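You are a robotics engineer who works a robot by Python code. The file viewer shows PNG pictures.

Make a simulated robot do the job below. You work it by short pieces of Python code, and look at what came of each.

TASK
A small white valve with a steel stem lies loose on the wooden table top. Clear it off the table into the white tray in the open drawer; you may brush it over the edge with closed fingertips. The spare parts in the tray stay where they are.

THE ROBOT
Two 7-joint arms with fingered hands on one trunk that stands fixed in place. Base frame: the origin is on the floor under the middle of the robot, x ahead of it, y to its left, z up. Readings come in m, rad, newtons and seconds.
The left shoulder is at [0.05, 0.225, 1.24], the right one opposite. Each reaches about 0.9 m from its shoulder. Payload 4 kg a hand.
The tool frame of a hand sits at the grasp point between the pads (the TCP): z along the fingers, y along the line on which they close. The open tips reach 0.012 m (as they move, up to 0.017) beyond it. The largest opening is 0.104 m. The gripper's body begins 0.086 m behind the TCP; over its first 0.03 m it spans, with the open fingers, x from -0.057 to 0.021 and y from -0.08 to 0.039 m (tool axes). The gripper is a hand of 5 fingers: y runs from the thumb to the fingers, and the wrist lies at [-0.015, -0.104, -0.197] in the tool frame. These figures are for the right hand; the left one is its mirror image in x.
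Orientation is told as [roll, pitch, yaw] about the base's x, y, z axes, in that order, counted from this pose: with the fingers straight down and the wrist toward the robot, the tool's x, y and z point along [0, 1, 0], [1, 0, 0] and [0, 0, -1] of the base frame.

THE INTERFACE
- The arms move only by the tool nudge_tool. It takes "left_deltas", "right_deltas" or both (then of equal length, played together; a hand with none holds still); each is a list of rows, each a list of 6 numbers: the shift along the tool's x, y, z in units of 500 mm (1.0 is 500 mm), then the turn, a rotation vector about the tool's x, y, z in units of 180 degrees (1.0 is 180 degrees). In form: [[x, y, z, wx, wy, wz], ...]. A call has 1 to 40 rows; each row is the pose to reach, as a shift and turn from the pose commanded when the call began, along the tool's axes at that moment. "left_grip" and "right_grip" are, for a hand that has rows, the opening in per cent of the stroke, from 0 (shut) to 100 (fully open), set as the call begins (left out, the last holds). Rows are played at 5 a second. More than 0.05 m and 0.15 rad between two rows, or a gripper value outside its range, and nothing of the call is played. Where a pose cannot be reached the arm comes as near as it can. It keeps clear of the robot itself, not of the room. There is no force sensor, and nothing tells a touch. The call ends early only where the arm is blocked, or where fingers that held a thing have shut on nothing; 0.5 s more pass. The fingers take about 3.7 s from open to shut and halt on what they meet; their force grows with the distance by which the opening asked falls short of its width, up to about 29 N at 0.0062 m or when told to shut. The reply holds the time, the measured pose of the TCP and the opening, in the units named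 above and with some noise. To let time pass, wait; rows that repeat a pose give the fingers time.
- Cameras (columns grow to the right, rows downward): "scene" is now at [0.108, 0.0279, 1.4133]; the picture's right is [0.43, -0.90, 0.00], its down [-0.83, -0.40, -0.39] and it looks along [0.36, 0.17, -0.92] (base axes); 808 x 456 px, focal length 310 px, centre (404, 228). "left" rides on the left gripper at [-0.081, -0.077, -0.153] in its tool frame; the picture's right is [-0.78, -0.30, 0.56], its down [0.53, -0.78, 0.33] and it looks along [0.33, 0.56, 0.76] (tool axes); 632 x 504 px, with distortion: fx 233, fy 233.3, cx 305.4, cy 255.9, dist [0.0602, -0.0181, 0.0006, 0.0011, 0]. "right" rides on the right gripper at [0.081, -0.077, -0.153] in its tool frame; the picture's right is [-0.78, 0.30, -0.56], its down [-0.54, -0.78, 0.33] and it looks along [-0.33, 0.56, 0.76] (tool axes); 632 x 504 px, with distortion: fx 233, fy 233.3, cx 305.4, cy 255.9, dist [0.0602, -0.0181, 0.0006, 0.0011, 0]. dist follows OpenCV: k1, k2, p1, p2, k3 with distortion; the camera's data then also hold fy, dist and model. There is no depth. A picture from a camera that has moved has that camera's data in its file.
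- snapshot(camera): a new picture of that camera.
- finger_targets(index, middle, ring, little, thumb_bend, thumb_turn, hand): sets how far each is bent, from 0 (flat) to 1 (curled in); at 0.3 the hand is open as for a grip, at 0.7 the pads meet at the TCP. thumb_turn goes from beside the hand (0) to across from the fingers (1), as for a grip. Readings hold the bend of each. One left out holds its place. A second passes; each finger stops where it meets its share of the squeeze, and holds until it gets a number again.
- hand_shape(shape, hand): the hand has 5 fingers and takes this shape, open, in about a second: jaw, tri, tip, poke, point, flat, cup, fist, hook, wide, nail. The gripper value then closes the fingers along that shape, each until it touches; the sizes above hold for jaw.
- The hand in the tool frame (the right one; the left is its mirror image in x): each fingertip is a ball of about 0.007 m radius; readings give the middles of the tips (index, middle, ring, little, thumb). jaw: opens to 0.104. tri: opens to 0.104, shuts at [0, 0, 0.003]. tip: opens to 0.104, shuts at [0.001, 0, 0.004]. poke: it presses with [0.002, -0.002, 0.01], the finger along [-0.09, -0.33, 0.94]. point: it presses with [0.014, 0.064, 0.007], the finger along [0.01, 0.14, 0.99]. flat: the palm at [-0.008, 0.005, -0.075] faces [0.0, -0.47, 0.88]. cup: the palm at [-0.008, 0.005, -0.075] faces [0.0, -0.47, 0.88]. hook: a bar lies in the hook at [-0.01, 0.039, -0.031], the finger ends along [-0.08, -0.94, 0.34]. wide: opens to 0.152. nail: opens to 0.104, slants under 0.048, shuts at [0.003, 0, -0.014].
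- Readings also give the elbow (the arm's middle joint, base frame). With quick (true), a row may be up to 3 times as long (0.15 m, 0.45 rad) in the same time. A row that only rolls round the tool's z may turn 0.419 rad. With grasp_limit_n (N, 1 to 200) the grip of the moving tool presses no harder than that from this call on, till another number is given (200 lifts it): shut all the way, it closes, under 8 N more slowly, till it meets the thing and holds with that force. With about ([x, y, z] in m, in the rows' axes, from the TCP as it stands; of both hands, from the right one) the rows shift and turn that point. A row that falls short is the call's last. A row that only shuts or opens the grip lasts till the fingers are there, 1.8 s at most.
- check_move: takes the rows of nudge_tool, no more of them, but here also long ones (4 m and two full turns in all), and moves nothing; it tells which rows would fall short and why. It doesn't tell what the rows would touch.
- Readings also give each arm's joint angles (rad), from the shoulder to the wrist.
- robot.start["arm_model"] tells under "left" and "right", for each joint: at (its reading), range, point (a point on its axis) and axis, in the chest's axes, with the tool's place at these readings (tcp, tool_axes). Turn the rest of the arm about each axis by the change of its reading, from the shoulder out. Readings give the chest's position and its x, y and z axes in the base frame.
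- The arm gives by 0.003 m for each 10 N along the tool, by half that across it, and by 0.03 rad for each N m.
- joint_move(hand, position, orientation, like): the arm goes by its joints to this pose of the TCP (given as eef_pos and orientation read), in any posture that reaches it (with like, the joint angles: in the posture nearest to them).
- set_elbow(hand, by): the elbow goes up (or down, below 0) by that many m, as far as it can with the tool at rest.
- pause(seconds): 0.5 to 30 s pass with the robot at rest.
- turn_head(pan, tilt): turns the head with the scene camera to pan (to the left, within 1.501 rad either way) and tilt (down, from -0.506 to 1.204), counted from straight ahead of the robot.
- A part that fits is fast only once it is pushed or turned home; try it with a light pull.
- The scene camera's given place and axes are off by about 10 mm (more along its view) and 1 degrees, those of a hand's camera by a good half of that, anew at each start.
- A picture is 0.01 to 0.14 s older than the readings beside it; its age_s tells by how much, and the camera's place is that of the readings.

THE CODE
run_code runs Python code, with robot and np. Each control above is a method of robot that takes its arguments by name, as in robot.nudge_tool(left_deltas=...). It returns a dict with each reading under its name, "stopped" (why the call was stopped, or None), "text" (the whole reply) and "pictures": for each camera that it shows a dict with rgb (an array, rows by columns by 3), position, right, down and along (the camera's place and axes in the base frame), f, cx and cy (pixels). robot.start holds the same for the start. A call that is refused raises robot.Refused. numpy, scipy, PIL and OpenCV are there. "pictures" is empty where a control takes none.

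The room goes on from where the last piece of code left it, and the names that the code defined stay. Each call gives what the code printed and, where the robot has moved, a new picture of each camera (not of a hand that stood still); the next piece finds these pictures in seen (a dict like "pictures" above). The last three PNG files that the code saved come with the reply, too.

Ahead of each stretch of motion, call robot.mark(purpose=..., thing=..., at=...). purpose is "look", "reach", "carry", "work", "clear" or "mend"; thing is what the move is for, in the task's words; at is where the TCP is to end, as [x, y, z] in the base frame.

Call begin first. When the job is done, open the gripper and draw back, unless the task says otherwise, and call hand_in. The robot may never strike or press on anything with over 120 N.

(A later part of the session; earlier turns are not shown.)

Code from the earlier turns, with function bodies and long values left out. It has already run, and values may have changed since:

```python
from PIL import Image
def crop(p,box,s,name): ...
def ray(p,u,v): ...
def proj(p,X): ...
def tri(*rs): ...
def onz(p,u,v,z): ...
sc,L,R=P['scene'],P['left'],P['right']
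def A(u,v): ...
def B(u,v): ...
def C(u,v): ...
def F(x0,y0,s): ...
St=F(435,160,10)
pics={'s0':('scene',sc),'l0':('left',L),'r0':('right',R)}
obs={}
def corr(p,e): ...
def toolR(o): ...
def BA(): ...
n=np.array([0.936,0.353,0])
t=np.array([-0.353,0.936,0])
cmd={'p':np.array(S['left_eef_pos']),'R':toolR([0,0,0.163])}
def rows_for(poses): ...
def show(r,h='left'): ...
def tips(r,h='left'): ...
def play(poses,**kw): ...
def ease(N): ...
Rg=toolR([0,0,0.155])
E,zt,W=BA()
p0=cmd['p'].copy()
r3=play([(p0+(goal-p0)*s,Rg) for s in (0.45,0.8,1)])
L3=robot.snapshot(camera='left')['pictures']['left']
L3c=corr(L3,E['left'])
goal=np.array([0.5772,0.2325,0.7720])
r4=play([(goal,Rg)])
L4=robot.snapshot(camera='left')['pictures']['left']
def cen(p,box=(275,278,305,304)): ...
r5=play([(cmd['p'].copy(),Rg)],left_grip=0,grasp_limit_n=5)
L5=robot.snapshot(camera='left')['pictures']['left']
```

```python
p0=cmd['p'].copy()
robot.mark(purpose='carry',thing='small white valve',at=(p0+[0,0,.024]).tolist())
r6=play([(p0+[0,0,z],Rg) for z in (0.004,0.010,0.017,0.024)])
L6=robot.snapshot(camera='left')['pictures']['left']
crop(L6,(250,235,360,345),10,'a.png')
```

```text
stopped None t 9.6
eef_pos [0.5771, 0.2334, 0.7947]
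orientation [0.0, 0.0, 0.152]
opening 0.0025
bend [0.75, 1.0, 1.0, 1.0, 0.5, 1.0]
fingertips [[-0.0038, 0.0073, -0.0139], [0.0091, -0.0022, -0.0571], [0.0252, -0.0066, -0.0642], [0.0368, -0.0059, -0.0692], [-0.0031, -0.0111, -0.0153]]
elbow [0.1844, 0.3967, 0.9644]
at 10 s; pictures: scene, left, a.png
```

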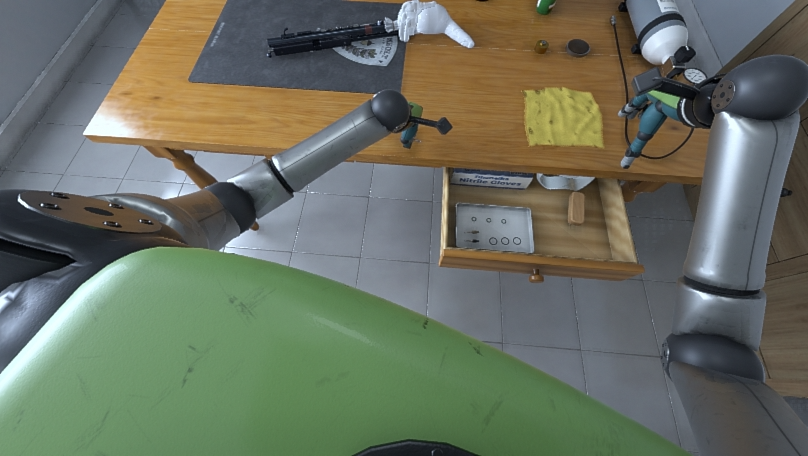

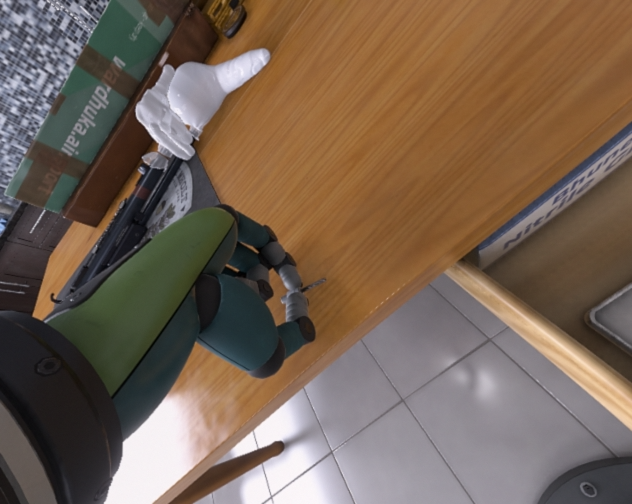

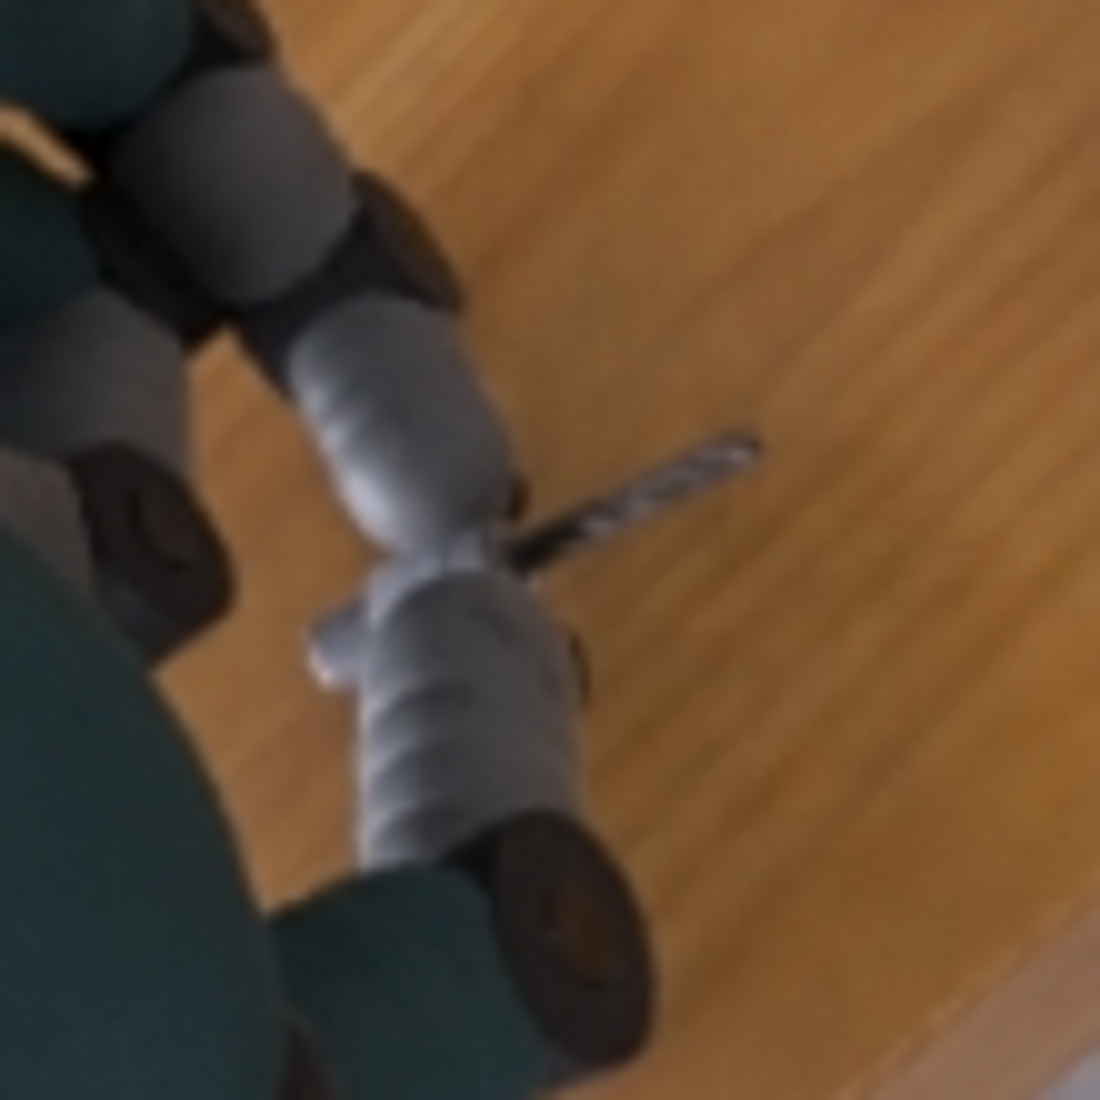

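```python
def nt(a,b,z): return a*n+b*t+np.array([0,0,z])
off=Rg@np.array([-0.003,-0.002,0])   # valve body from TCP
end=nt(0.458,-0.277,0.70)-off
p0=cmd['p'].copy()
ctrl=[p0,nt(0.62,-0.12,0.80),nt(0.62,-0.23,0.81),nt(0.48,-0.26,0.82),end]
from math import comb
u=np.linspace(0,1,400)
cur=sum(comb(4,i)*((1-u)**(4-i)*u**i)[:,None]*c for i,c in enumerate(ctrl))
sl=np.r_[0,np.cumsum(np.linalg.norm(np.diff(cur,axis=0),axis=1))]
path=[np.array([np.interp(s*sl[-1],sl,cur[:,j]) for j in range(3)]) for s in ease(22)]
thumbR=np.array([0.561,-0.188,0.971])
for p in path: print(round(p@n,3),round(p@t,3),round(p[2],3),round(np.linalg.norm(p+[-0.064,-0.092,0.153]-thumbR),3))
poses=[(p,Rg) for p in path]
print(robot.check_move(left_deltas=rows_for(poses))['text'])
```

```text
0.622 0.011 0.796 0.33
0.622 0.004 0.796 0.323
0.622 -0.007 0.797 0.312
0.622 -0.022 0.797 0.298
0.621 -0.04 0.798 0.28
0.62 -0.061 0.799 0.26
0.618 -0.084 0.8 0.237
0.614 -0.108 0.801 0.212
0.608 -0.134 0.803 0.186
0.598 -0.16 0.803 0.159
0.585 -0.184 0.803 0.132
0.568 -0.206 0.801 0.107
0.549 -0.225 0.797 0.088
0.529 -0.24 0.789 0.079
0.51 -0.251 0.778 0.082
0.493 -0.26 0.764 0.094
0.48 -0.265 0.749 0.109
0.471 -0.269 0.734 0.123
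0.466 -0.272 0.72 0.136
0.463 -0.273 0.709 0.145
0.461 -0.274 0.702 0.151
0.461 -0.275 0.7 0.153
every row is in reach
left fingertips at the last pose, as now bent (base frame): [[0.535, -0.097, 0.714], [0.524, -0.086, 0.757], [0.517, -0.071, 0.764], [0.516, -0.059, 0.769], [0.517, -0.099, 0.715]]
at 10 s; pictures: scene
```

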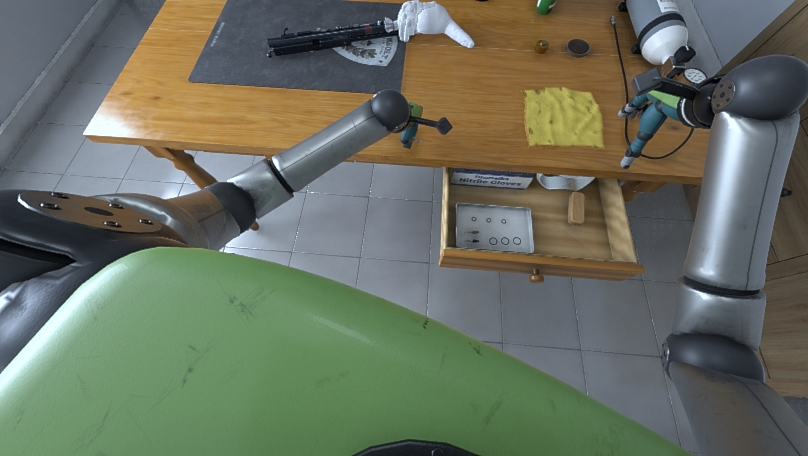

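```python
robot.mark(purpose='carry',thing='small white valve',at=end.tolist())
r7=play(poses)
L7=robot.snapshot(camera='left')['pictures']['left']
crop(L7,(220,200,460,440),5,'a.png')
L7c=corr(L7,E['left'])
for k in ['g1','g2','g3','k1','k2','k3','trBR','trFR']: print(k,(proj(L7c,W[k])+.5-[220,200])*5)
```

```text
stopped None t 14.4
eef_pos [0.5281, -0.0941, 0.6983]
orientation [0.0, -0.002, 0.152]
opening 0.0032
bend [0.75, 1.0, 1.0, 1.0, 0.5, 1.0]
fingertips [[-0.0038, 0.0073, -0.0139], [0.0091, -0.0022, -0.0571], [0.0252, -0.0066, -0.0642], [0.0368, -0.0059, -0.0692], [-0.0031, -0.0111, -0.0153]]
elbow [0.2788, 0.1861, 0.9802]
g1 [121.0608 782.5685]
g2 [247.7409 660.6337]
g3 [382.0588 532.082 ]
k1 [415.7056 932.0171]
k2 [537.2569 803.1377]
k3 [663.7924 668.9563]
trBR [476.552 138.919]
trFR [995.0513 715.6346]
at 14 s; pictures: scene, left, a.png
```

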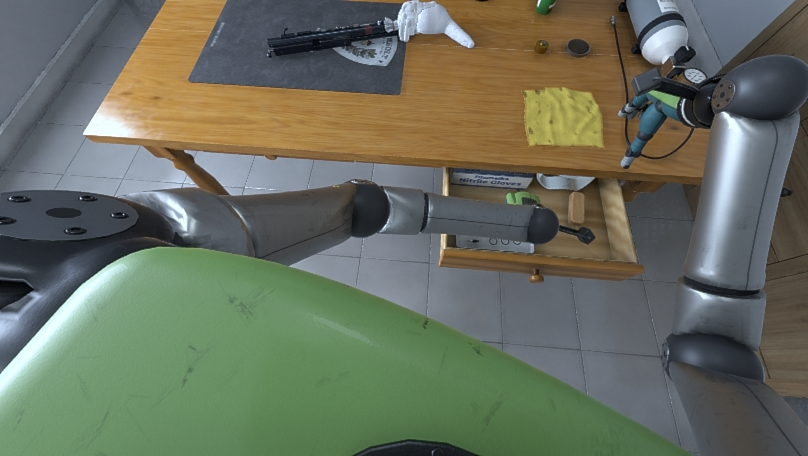

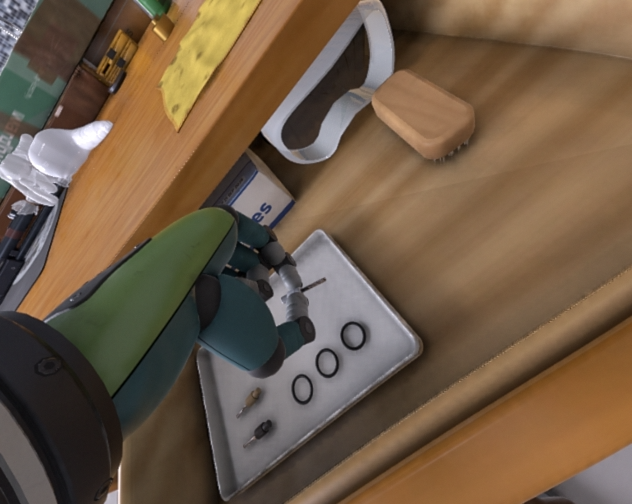

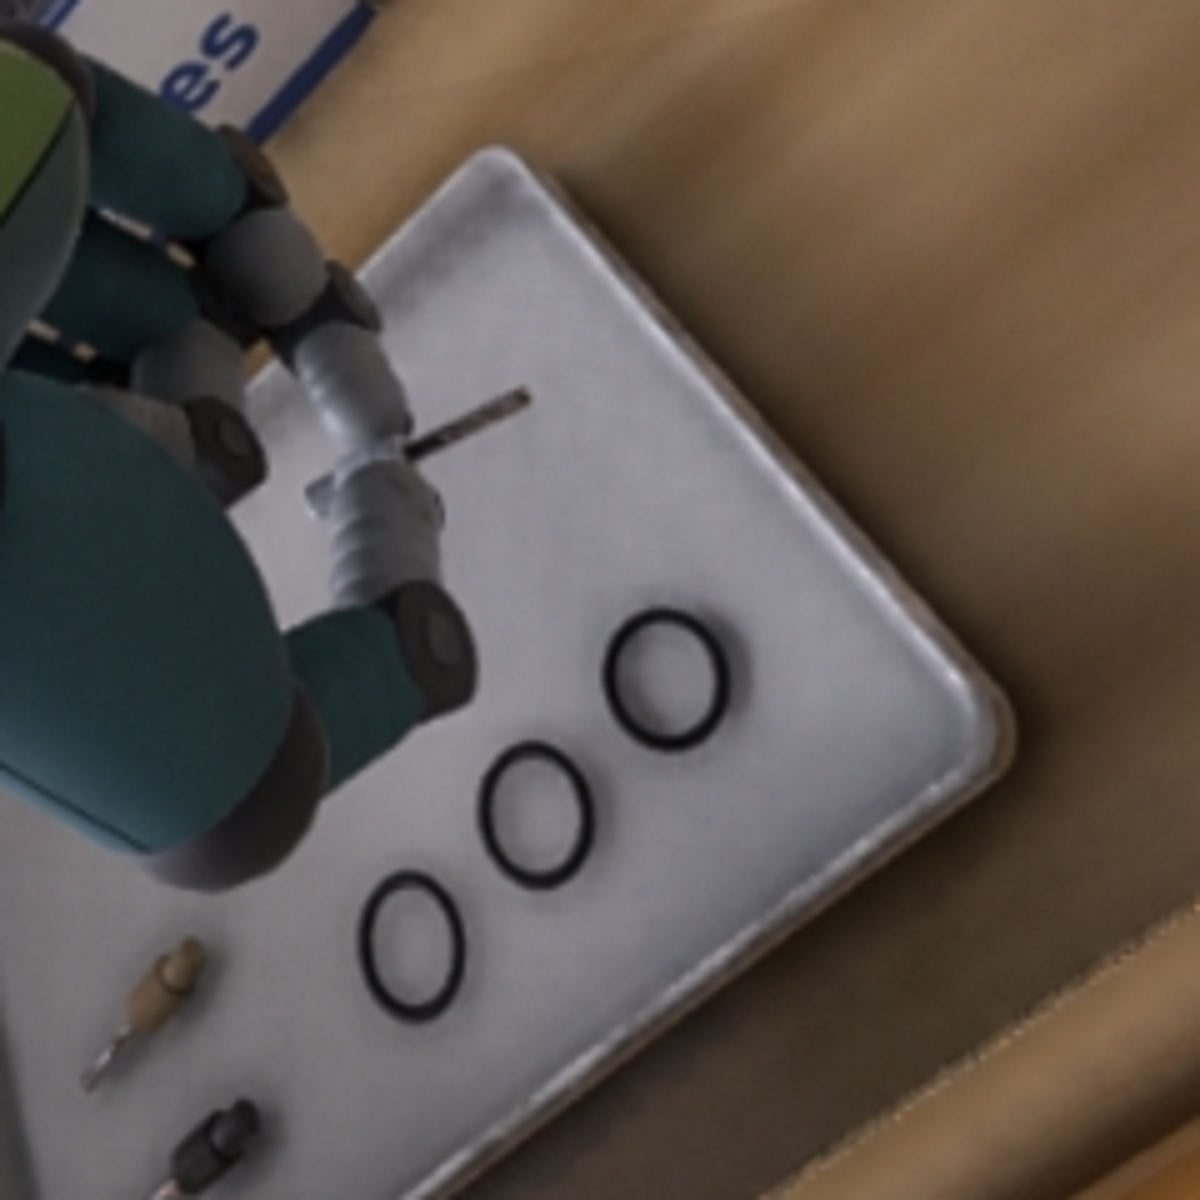

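```python
a7=F(220,200,5)
pics['l7']=('left',L7)
obs['k1']['l7']=a7(412,946);obs['k2']['l7']=a7(536,815);obs['k3']['l7']=a7(667,679)
obs['vb']={'s0':St(394,720),'l7':a7(160,995)}
obs['vk']={'s0':St(394,810),'l7':a7(207,1153)}
E,zt,W=BA()
for k in ['g1','g2','g3','k1','k2','k3','trBR','trFR']: print(k,round(W[k]@n,4),round(W[k]@t,4),W[k][2])
L7c=corr(L7,E['left'])
for uv in [(530,190),(750,450),(960,680)]:
    X=onz(L7c,*a7(*uv),0.68);print('rim',X@n,X@t)
```

```text
jar [1.0581 0.0248 0.8092] [-0.1 -0.1  0.1  0.1  0.2 -0.1]
st1 [ 0.7461 -0.0358  0.7847] [-0.3  0.3  0.  -0.   0.2 -0.1]
st2 [ 0.7978 -0.0772  0.7846] [-0.  -0.   0.1  0.2  0.2 -0.2]
st3 [ 0.8869 -0.0149  0.7852] [-0.   0.1  0.1  0.2  0.2 -0.2]
corner [0.8768 0.026  0.7828] [ 0.  -0.3 -0.4  0.2 -0.3  0.5  0.1 -0.3]
st4 [ 0.8202 -0.0395  0.7835] [ 0.  -0.   0.1  0.1  0.  -0.1]
f1 [ 0.5483  0.1025 -0.    ] [-0.2 -0.   0.1  0.1 -0.  -0.1]
f2 [0.4316 0.4139 0.    ] [ 0.1 -0.  -0.3  0.1  0.2 -0. ]
f3 [0.3145 0.7254 0.0002] [-0.1  0.1 -0.3 -0.1  0.3  0. ]
f4 [ 0.1974  1.0408 -0.0001] [-0.1 -0.4 -0.1  0.2  0.3 -0. ]
valve [0.576  0.23   0.7857] [-0.3  0.1 -0.3  0.1  0.4  0.3 -0.1 -0.4]
vtip [0.5807 0.2039 0.7823] [-0.1  0.3  0.1 -0.   0.6  0.2 -0.6 -0.3]
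vend [0.574  0.2422 0.7864] [ 0.2  0.3 -0.4  0.3  0.4  0.3 -0.2 -0.4]
g1 [0.5033 0.0054 0.6678] [ 0.1  0.1 -0.  -0.1]
g2 [ 0.5176 -0.0317  0.6674] [ 0.  0. -0. -0.]
g3 [ 0.5315 -0.0692  0.6677] [ 0.  0. -0. -0.]
k1 [ 0.4648 -0.0625  0.668 ] [ 0.1  0.2 -0.1  0.   0.  -0.1]
k2 [ 0.4785 -0.0903  0.6676] [-0.   0.1 -0.   0.  -0.  -0. ]
k3 [ 0.4923 -0.1183  0.6669] [-0.2  0.1  0.2  0.1 -0.1  0.1]
trBR [ 0.59   -0.1178  0.6854] [-0.5 -0.4  0.2  0.3]
trFR [ 0.4737 -0.1641  0.6793] [ 0.2  0.1 -0.1 -0.1]
trBL [0.5216 0.063  0.68  ] [ 0.8 -0.  -0.  -0.6 -0.1  0.6]
drFR [ 0.5204 -0.3722  0.7392] [ 0.4 -0.  -0.3 -0.1]
mat [0.7162 0.33   0.7828] [-0.3 -0.4  0.3 -0. ]
glove [0.9915 0.2134 0.7818] [ 0.4  0.2 -0.5 -0.3 -0.3  0.2]
vb [ 0.4663 -0.0083  0.6719] [-0.  0. -0. -0.]
vk [ 0.4426 -0.0171  0.6716] [-0.  -0.1  0.   0. ]
{'scene': array([ 0.0005,  0.0032, -0.017 ,  0.0042,  0.0031,  0.0041]), 'left': array([ 0.0052,  0.0007, -0.0026, -0.0139, -0.002 ,  0.0152]), 'right': array([-0.004 ,  0.0009,  0.0072, -0.0042, -0.0029, -0.0012])} zt 0.7812306718467933 0.0021662356929234893 valve sd [0.0011 0.0014 0.0021]
g1 0.473 -0.1726 0.6677887833760834
g2 0.4732 -0.2124 0.6674101756464634
g3 0.473 -0.2524 0.6677218867794024
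k1 0.413 -0.2225 0.6680060162316303
k2 0.416 -0.2534 0.6675572468609905
k3 0.4191 -0.2845 0.6668730169237771
trBR 0.5107 -0.3185 0.6853912279113502
trFR 0.3855 -0.3208 0.6792641057625389
rim 0.49769027426235257 -0.3200086587215752
rim 0.4327457906053217 -0.31997113397693594
rim 0.392098810109342 -0.3213191368570077
at 14 s; pictures: none, as the robot has not moved
```

```python
goal=nt(0.459,-0.279,0.6605)-off
robot.mark(purpose='carry',thing='small white valve',at=goal.tolist())
p0=cmd['p'].copy()
r8=play([(p0+(goal-p0)*s,Rg) for s in ease(7)])
L8=robot.snapshot(camera='left')['pictures']['left']
crop(L8,(240,200,420,400),6,'a.png')
L8c=corr(L8,E['left'])
for k in ['g3','k1','k2','k3','trBR','trFR']: print(k,(proj(L8c,W[k])+.5-[240,200])*6)
```

```text
stopped None t 16.1
eef_pos [0.5281, -0.0943, 0.6605]
orientation [0.0, 0.0, 0.152]
opening 0.0032
bend [0.75, 1.0, 1.0, 1.0, 0.5, 1.0]
fingertips [[-0.0038, 0.0073, -0.0139], [0.0091, -0.0022, -0.0571], [0.0244, -0.0046, -0.0638], [0.0368, -0.0059, -0.0692], [-0.0031, -0.0111, -0.0153]]
elbow [0.2872, 0.1774, 0.9855]
g3 [174.0288 604.3689]
k1 [ 189.7489 1171.327 ]
k2 [361.3631 985.6448]
k3 [543.0652 791.9446]
trBR [301.9703  52.6378]
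trFR [993.2639 858.2765]
at 16 s; pictures: scene, left, a.png
```

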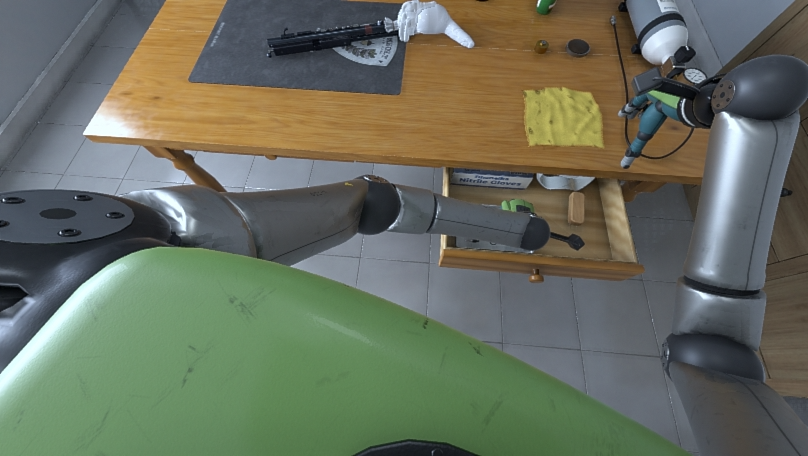

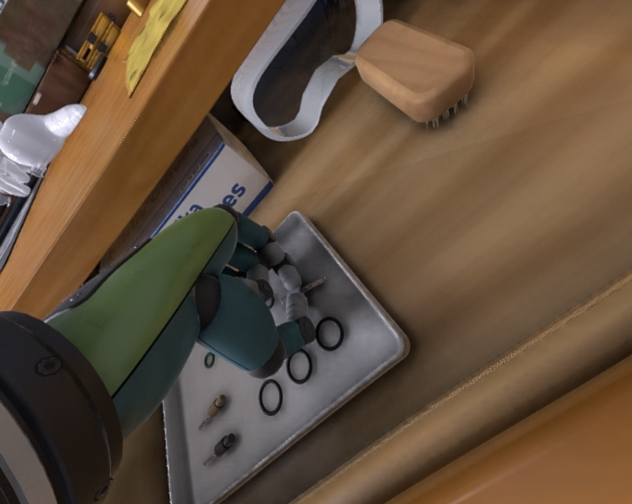

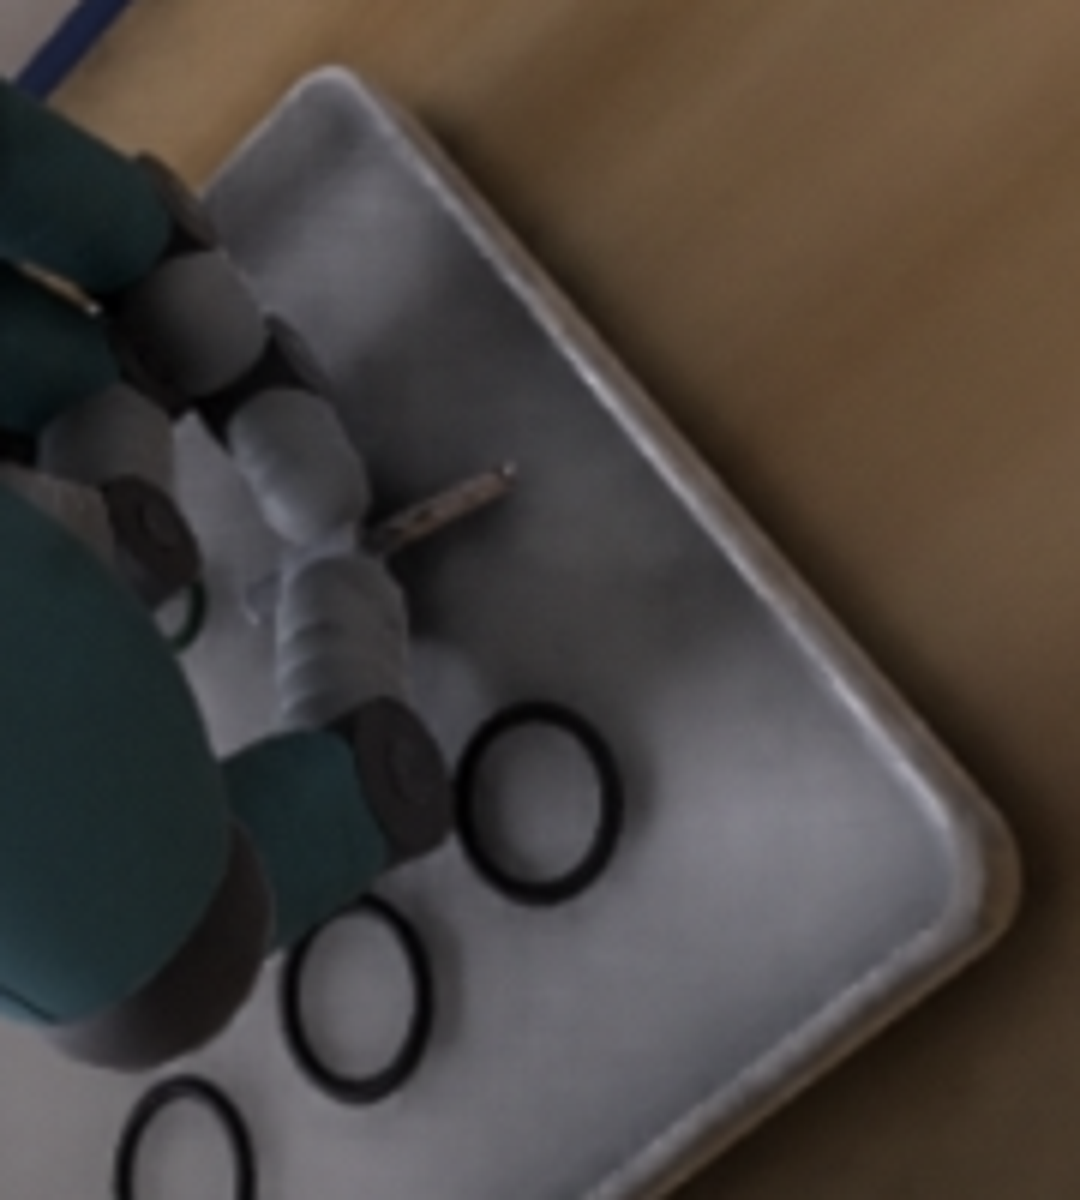

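```python
robot.mark(purpose='clear',thing='small white valve',at=cmd['p'].tolist())
r9=play([(cmd['p'].copy(),Rg)],left_grip=18)
L9=robot.snapshot(camera='left')['pictures']['left']
crop(L9,(240,200,420,400),6,'a.png')
```

```text
stopped None t 17.6
eef_pos [0.5283, -0.0942, 0.6607]
orientation [0.0, 0.0, 0.152]
opening 0.0183
bend [0.72, 0.93, 0.96, 0.98, 0.5, 1.0]
fingertips [[-0.0023, 0.0169, -0.0123], [0.0092, -0.0034, -0.048], [0.0251, -0.0088, -0.0562], [0.0364, -0.0082, -0.0638], [-0.0034, -0.0177, -0.0146]]
elbow [0.2872, 0.1774, 0.9855]
at 18 s; pictures: scene, left, a.png
```

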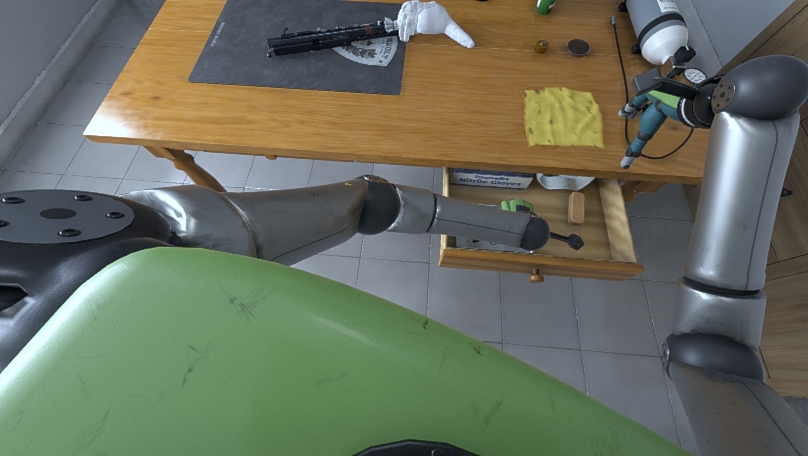

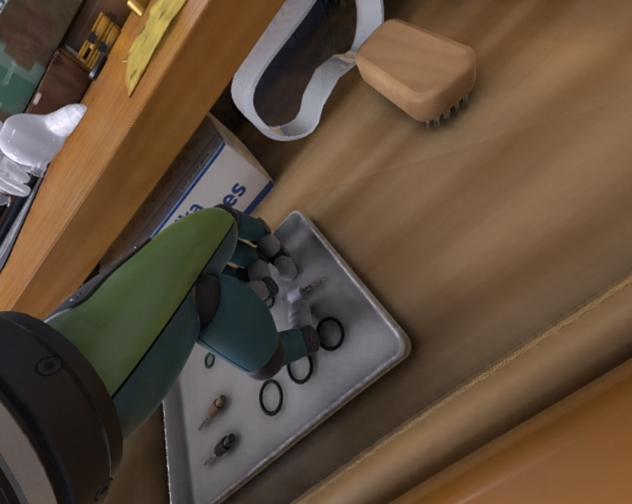

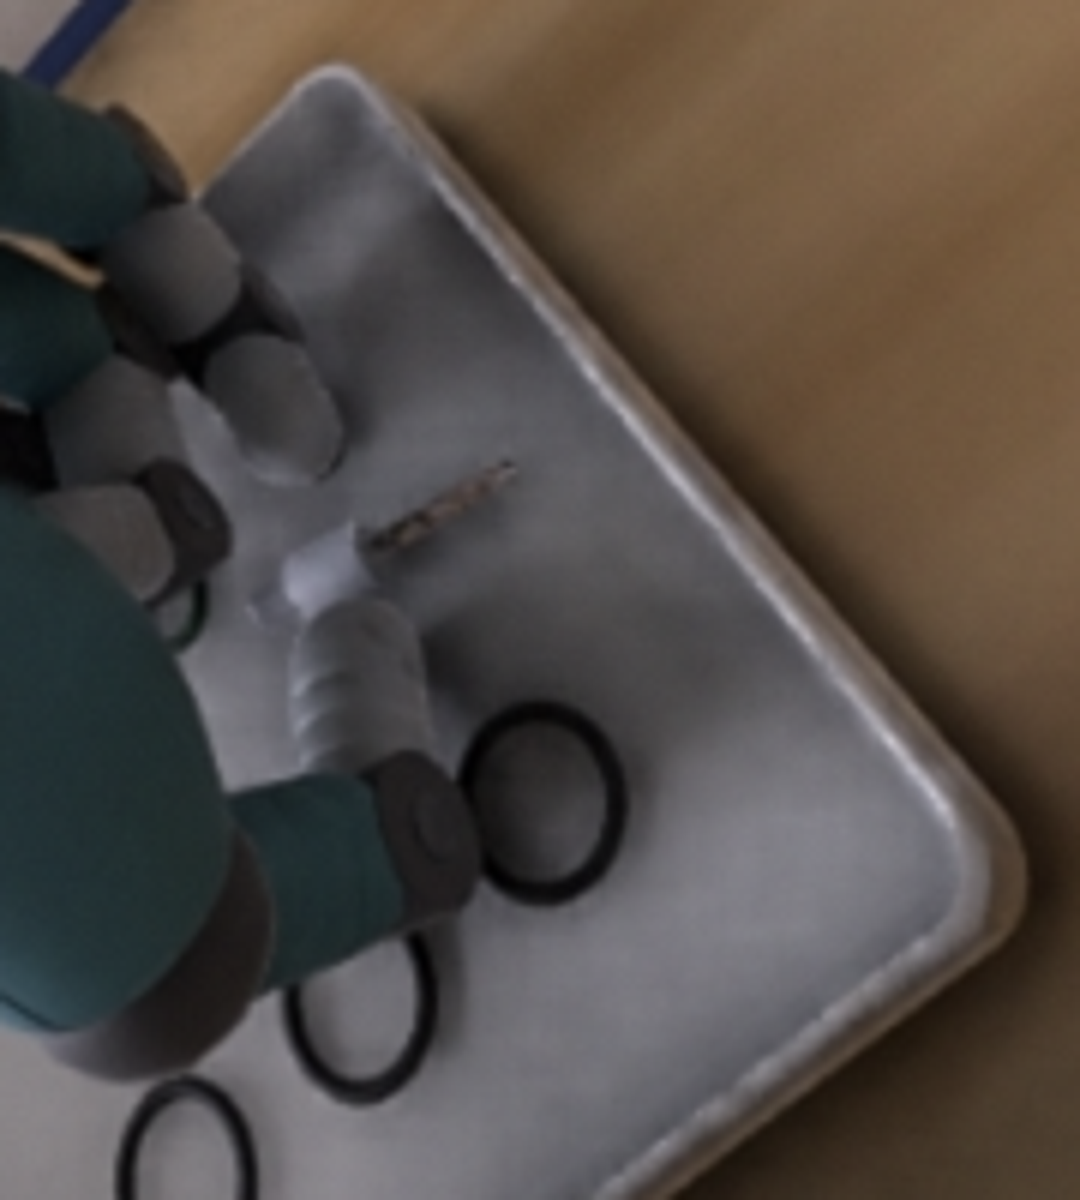

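```python
end=np.array([0.50,0.22,0.93])
robot.mark(purpose='clear',thing='small white valve',at=end.tolist())
p0=cmd['p'].copy()
play([(p0+[0,0,z],Rg) for z in (0.006,0.018,0.035)])
p0=cmd['p'].copy()
ctrl=[p0,p0+[-0.005,0.01,0.14],np.array([0.49,0.02,0.90]),end]
poses=[(sum(comb(3,i)*(1-s)**(3-i)*s**i*c for i,c in enumerate(ctrl)),Rg) for s in ease(17)]
print(max(np.linalg.norm(a[0]-b[0]) for a,b in zip(poses,poses[1:])))
r10=play(poses,left_grip=100)
sF=robot.snapshot(camera='scene')['pictures']['scene']
box=(435,160,595,285)
im=Image.fromarray(np.vstack([p['rgb'][box[1]:box[3],box[0]:box[2]] for p in (sc,sF)]));im.resize((im.width*6,im.height*6),Image.BICUBIC).save('a.png')
RF=robot.snapshot(camera='right')['pictures']['right']
crop(RF,(0,200,320,504),4,'b.png')
```

```text
stopped None t 18.7
eef_pos [0.5304, -0.0969, 0.6929]
orientation [0.0, 0.0, 0.152]
opening 0.0184
bend [0.72, 0.93, 0.95, 0.96, 0.5, 1.0]
fingertips [[-0.0023, 0.0169, -0.0123], [0.0074, -0.0041, -0.0466], [0.0247, -0.0072, -0.0556], [0.0373, -0.0095, -0.0627], [-0.0034, -0.0177, -0.0146]]
elbow [0.2937, 0.1887, 0.9905]
0.03743313587292761
stopped None t 22.6
eef_pos [0.5003, 0.2189, 0.9289]
orientation [0.0, 0.0, 0.152]
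opening 0.1038
bend [0.3, 0.93, 0.95, 0.96, 0.3, 0.97]
fingertips [[0.0004, 0.0578, 0.0023], [0.0085, -0.0028, -0.0474], [0.0247, -0.0072, -0.0556], [0.0373, -0.0095, -0.0627], [0.0, -0.0603, 0.0022]]
elbow [0.2252, 0.5027, 1.1165]
at 23 s; pictures: scene, left, a.png, b.png
```

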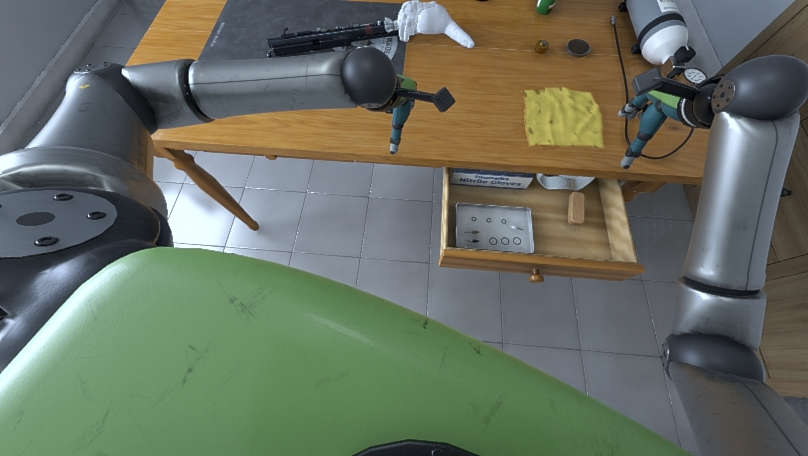

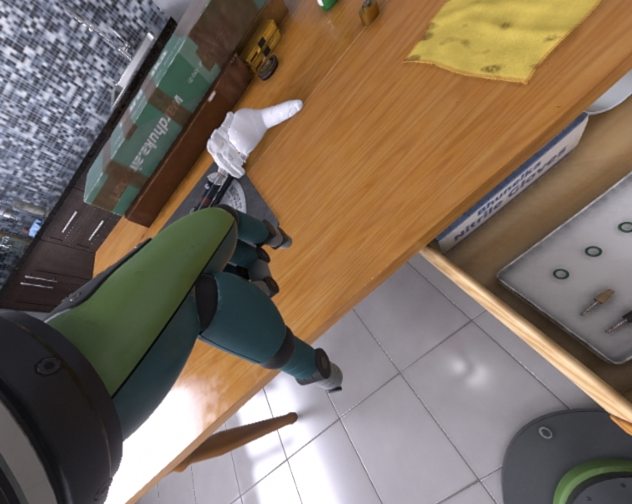

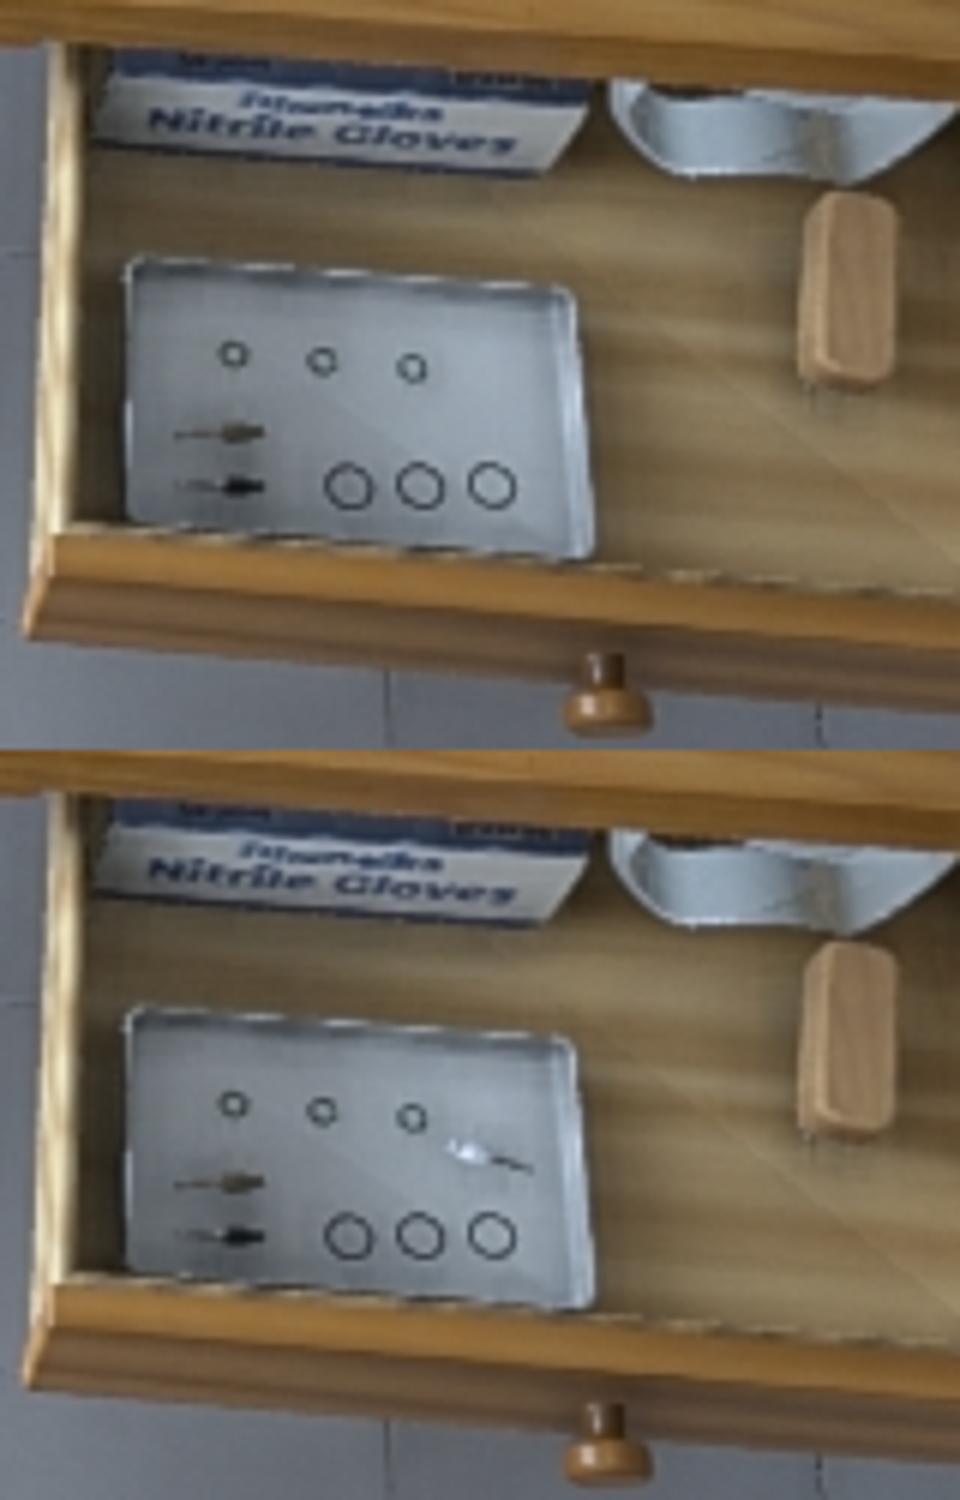

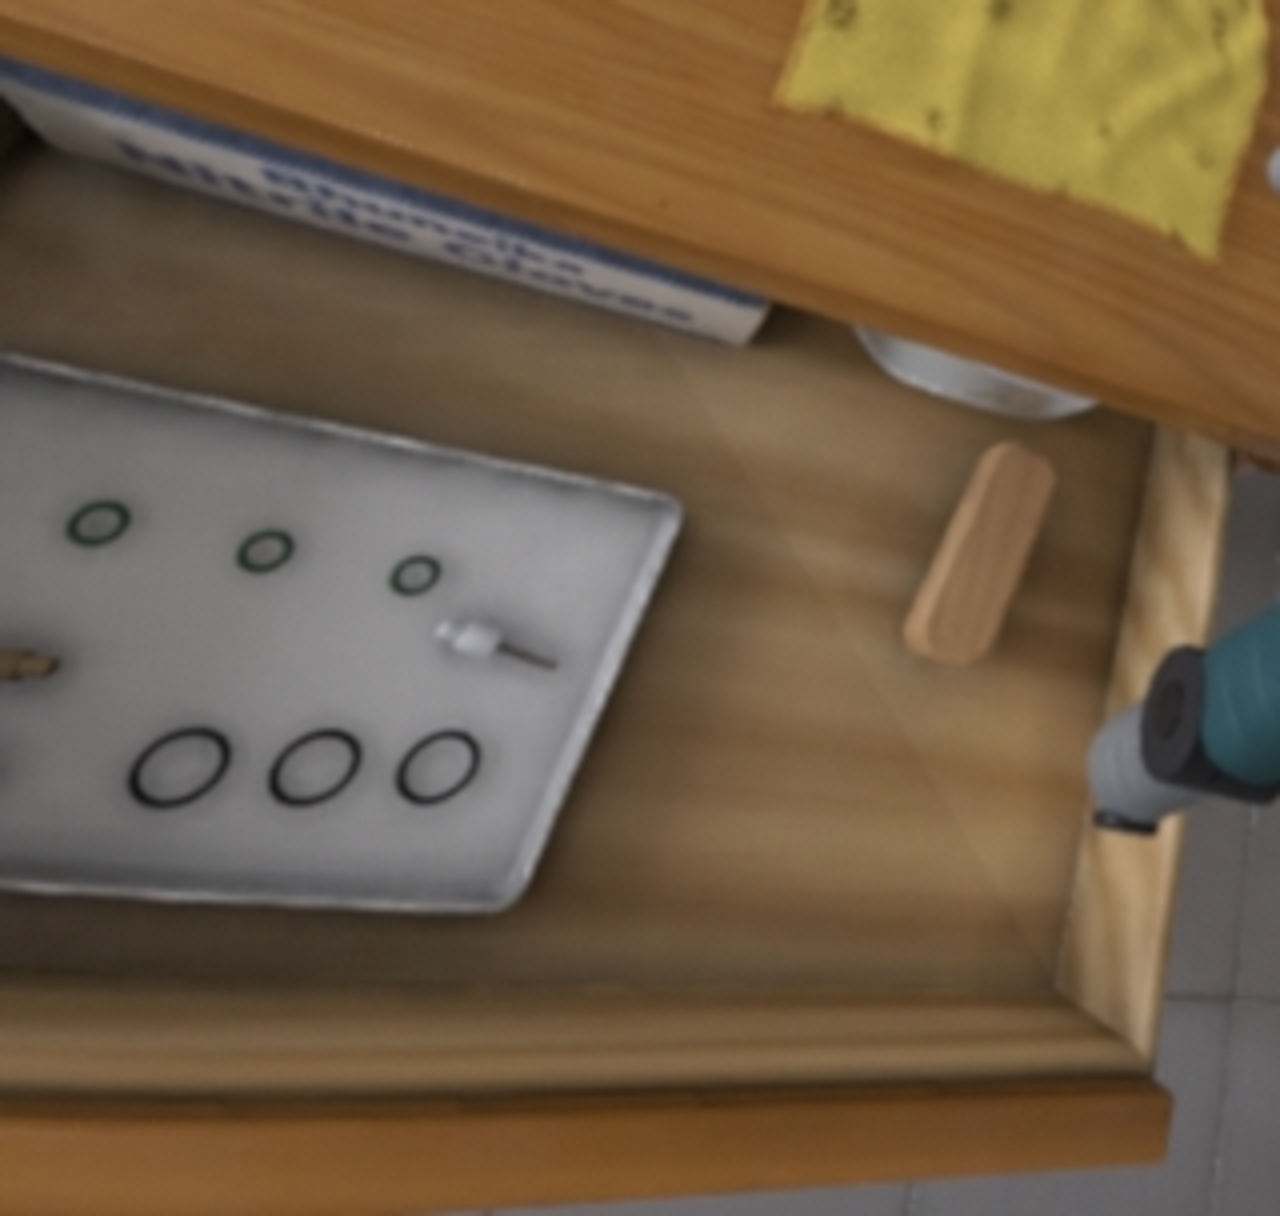

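Request:
hand_in()

```text
Handed in.
```

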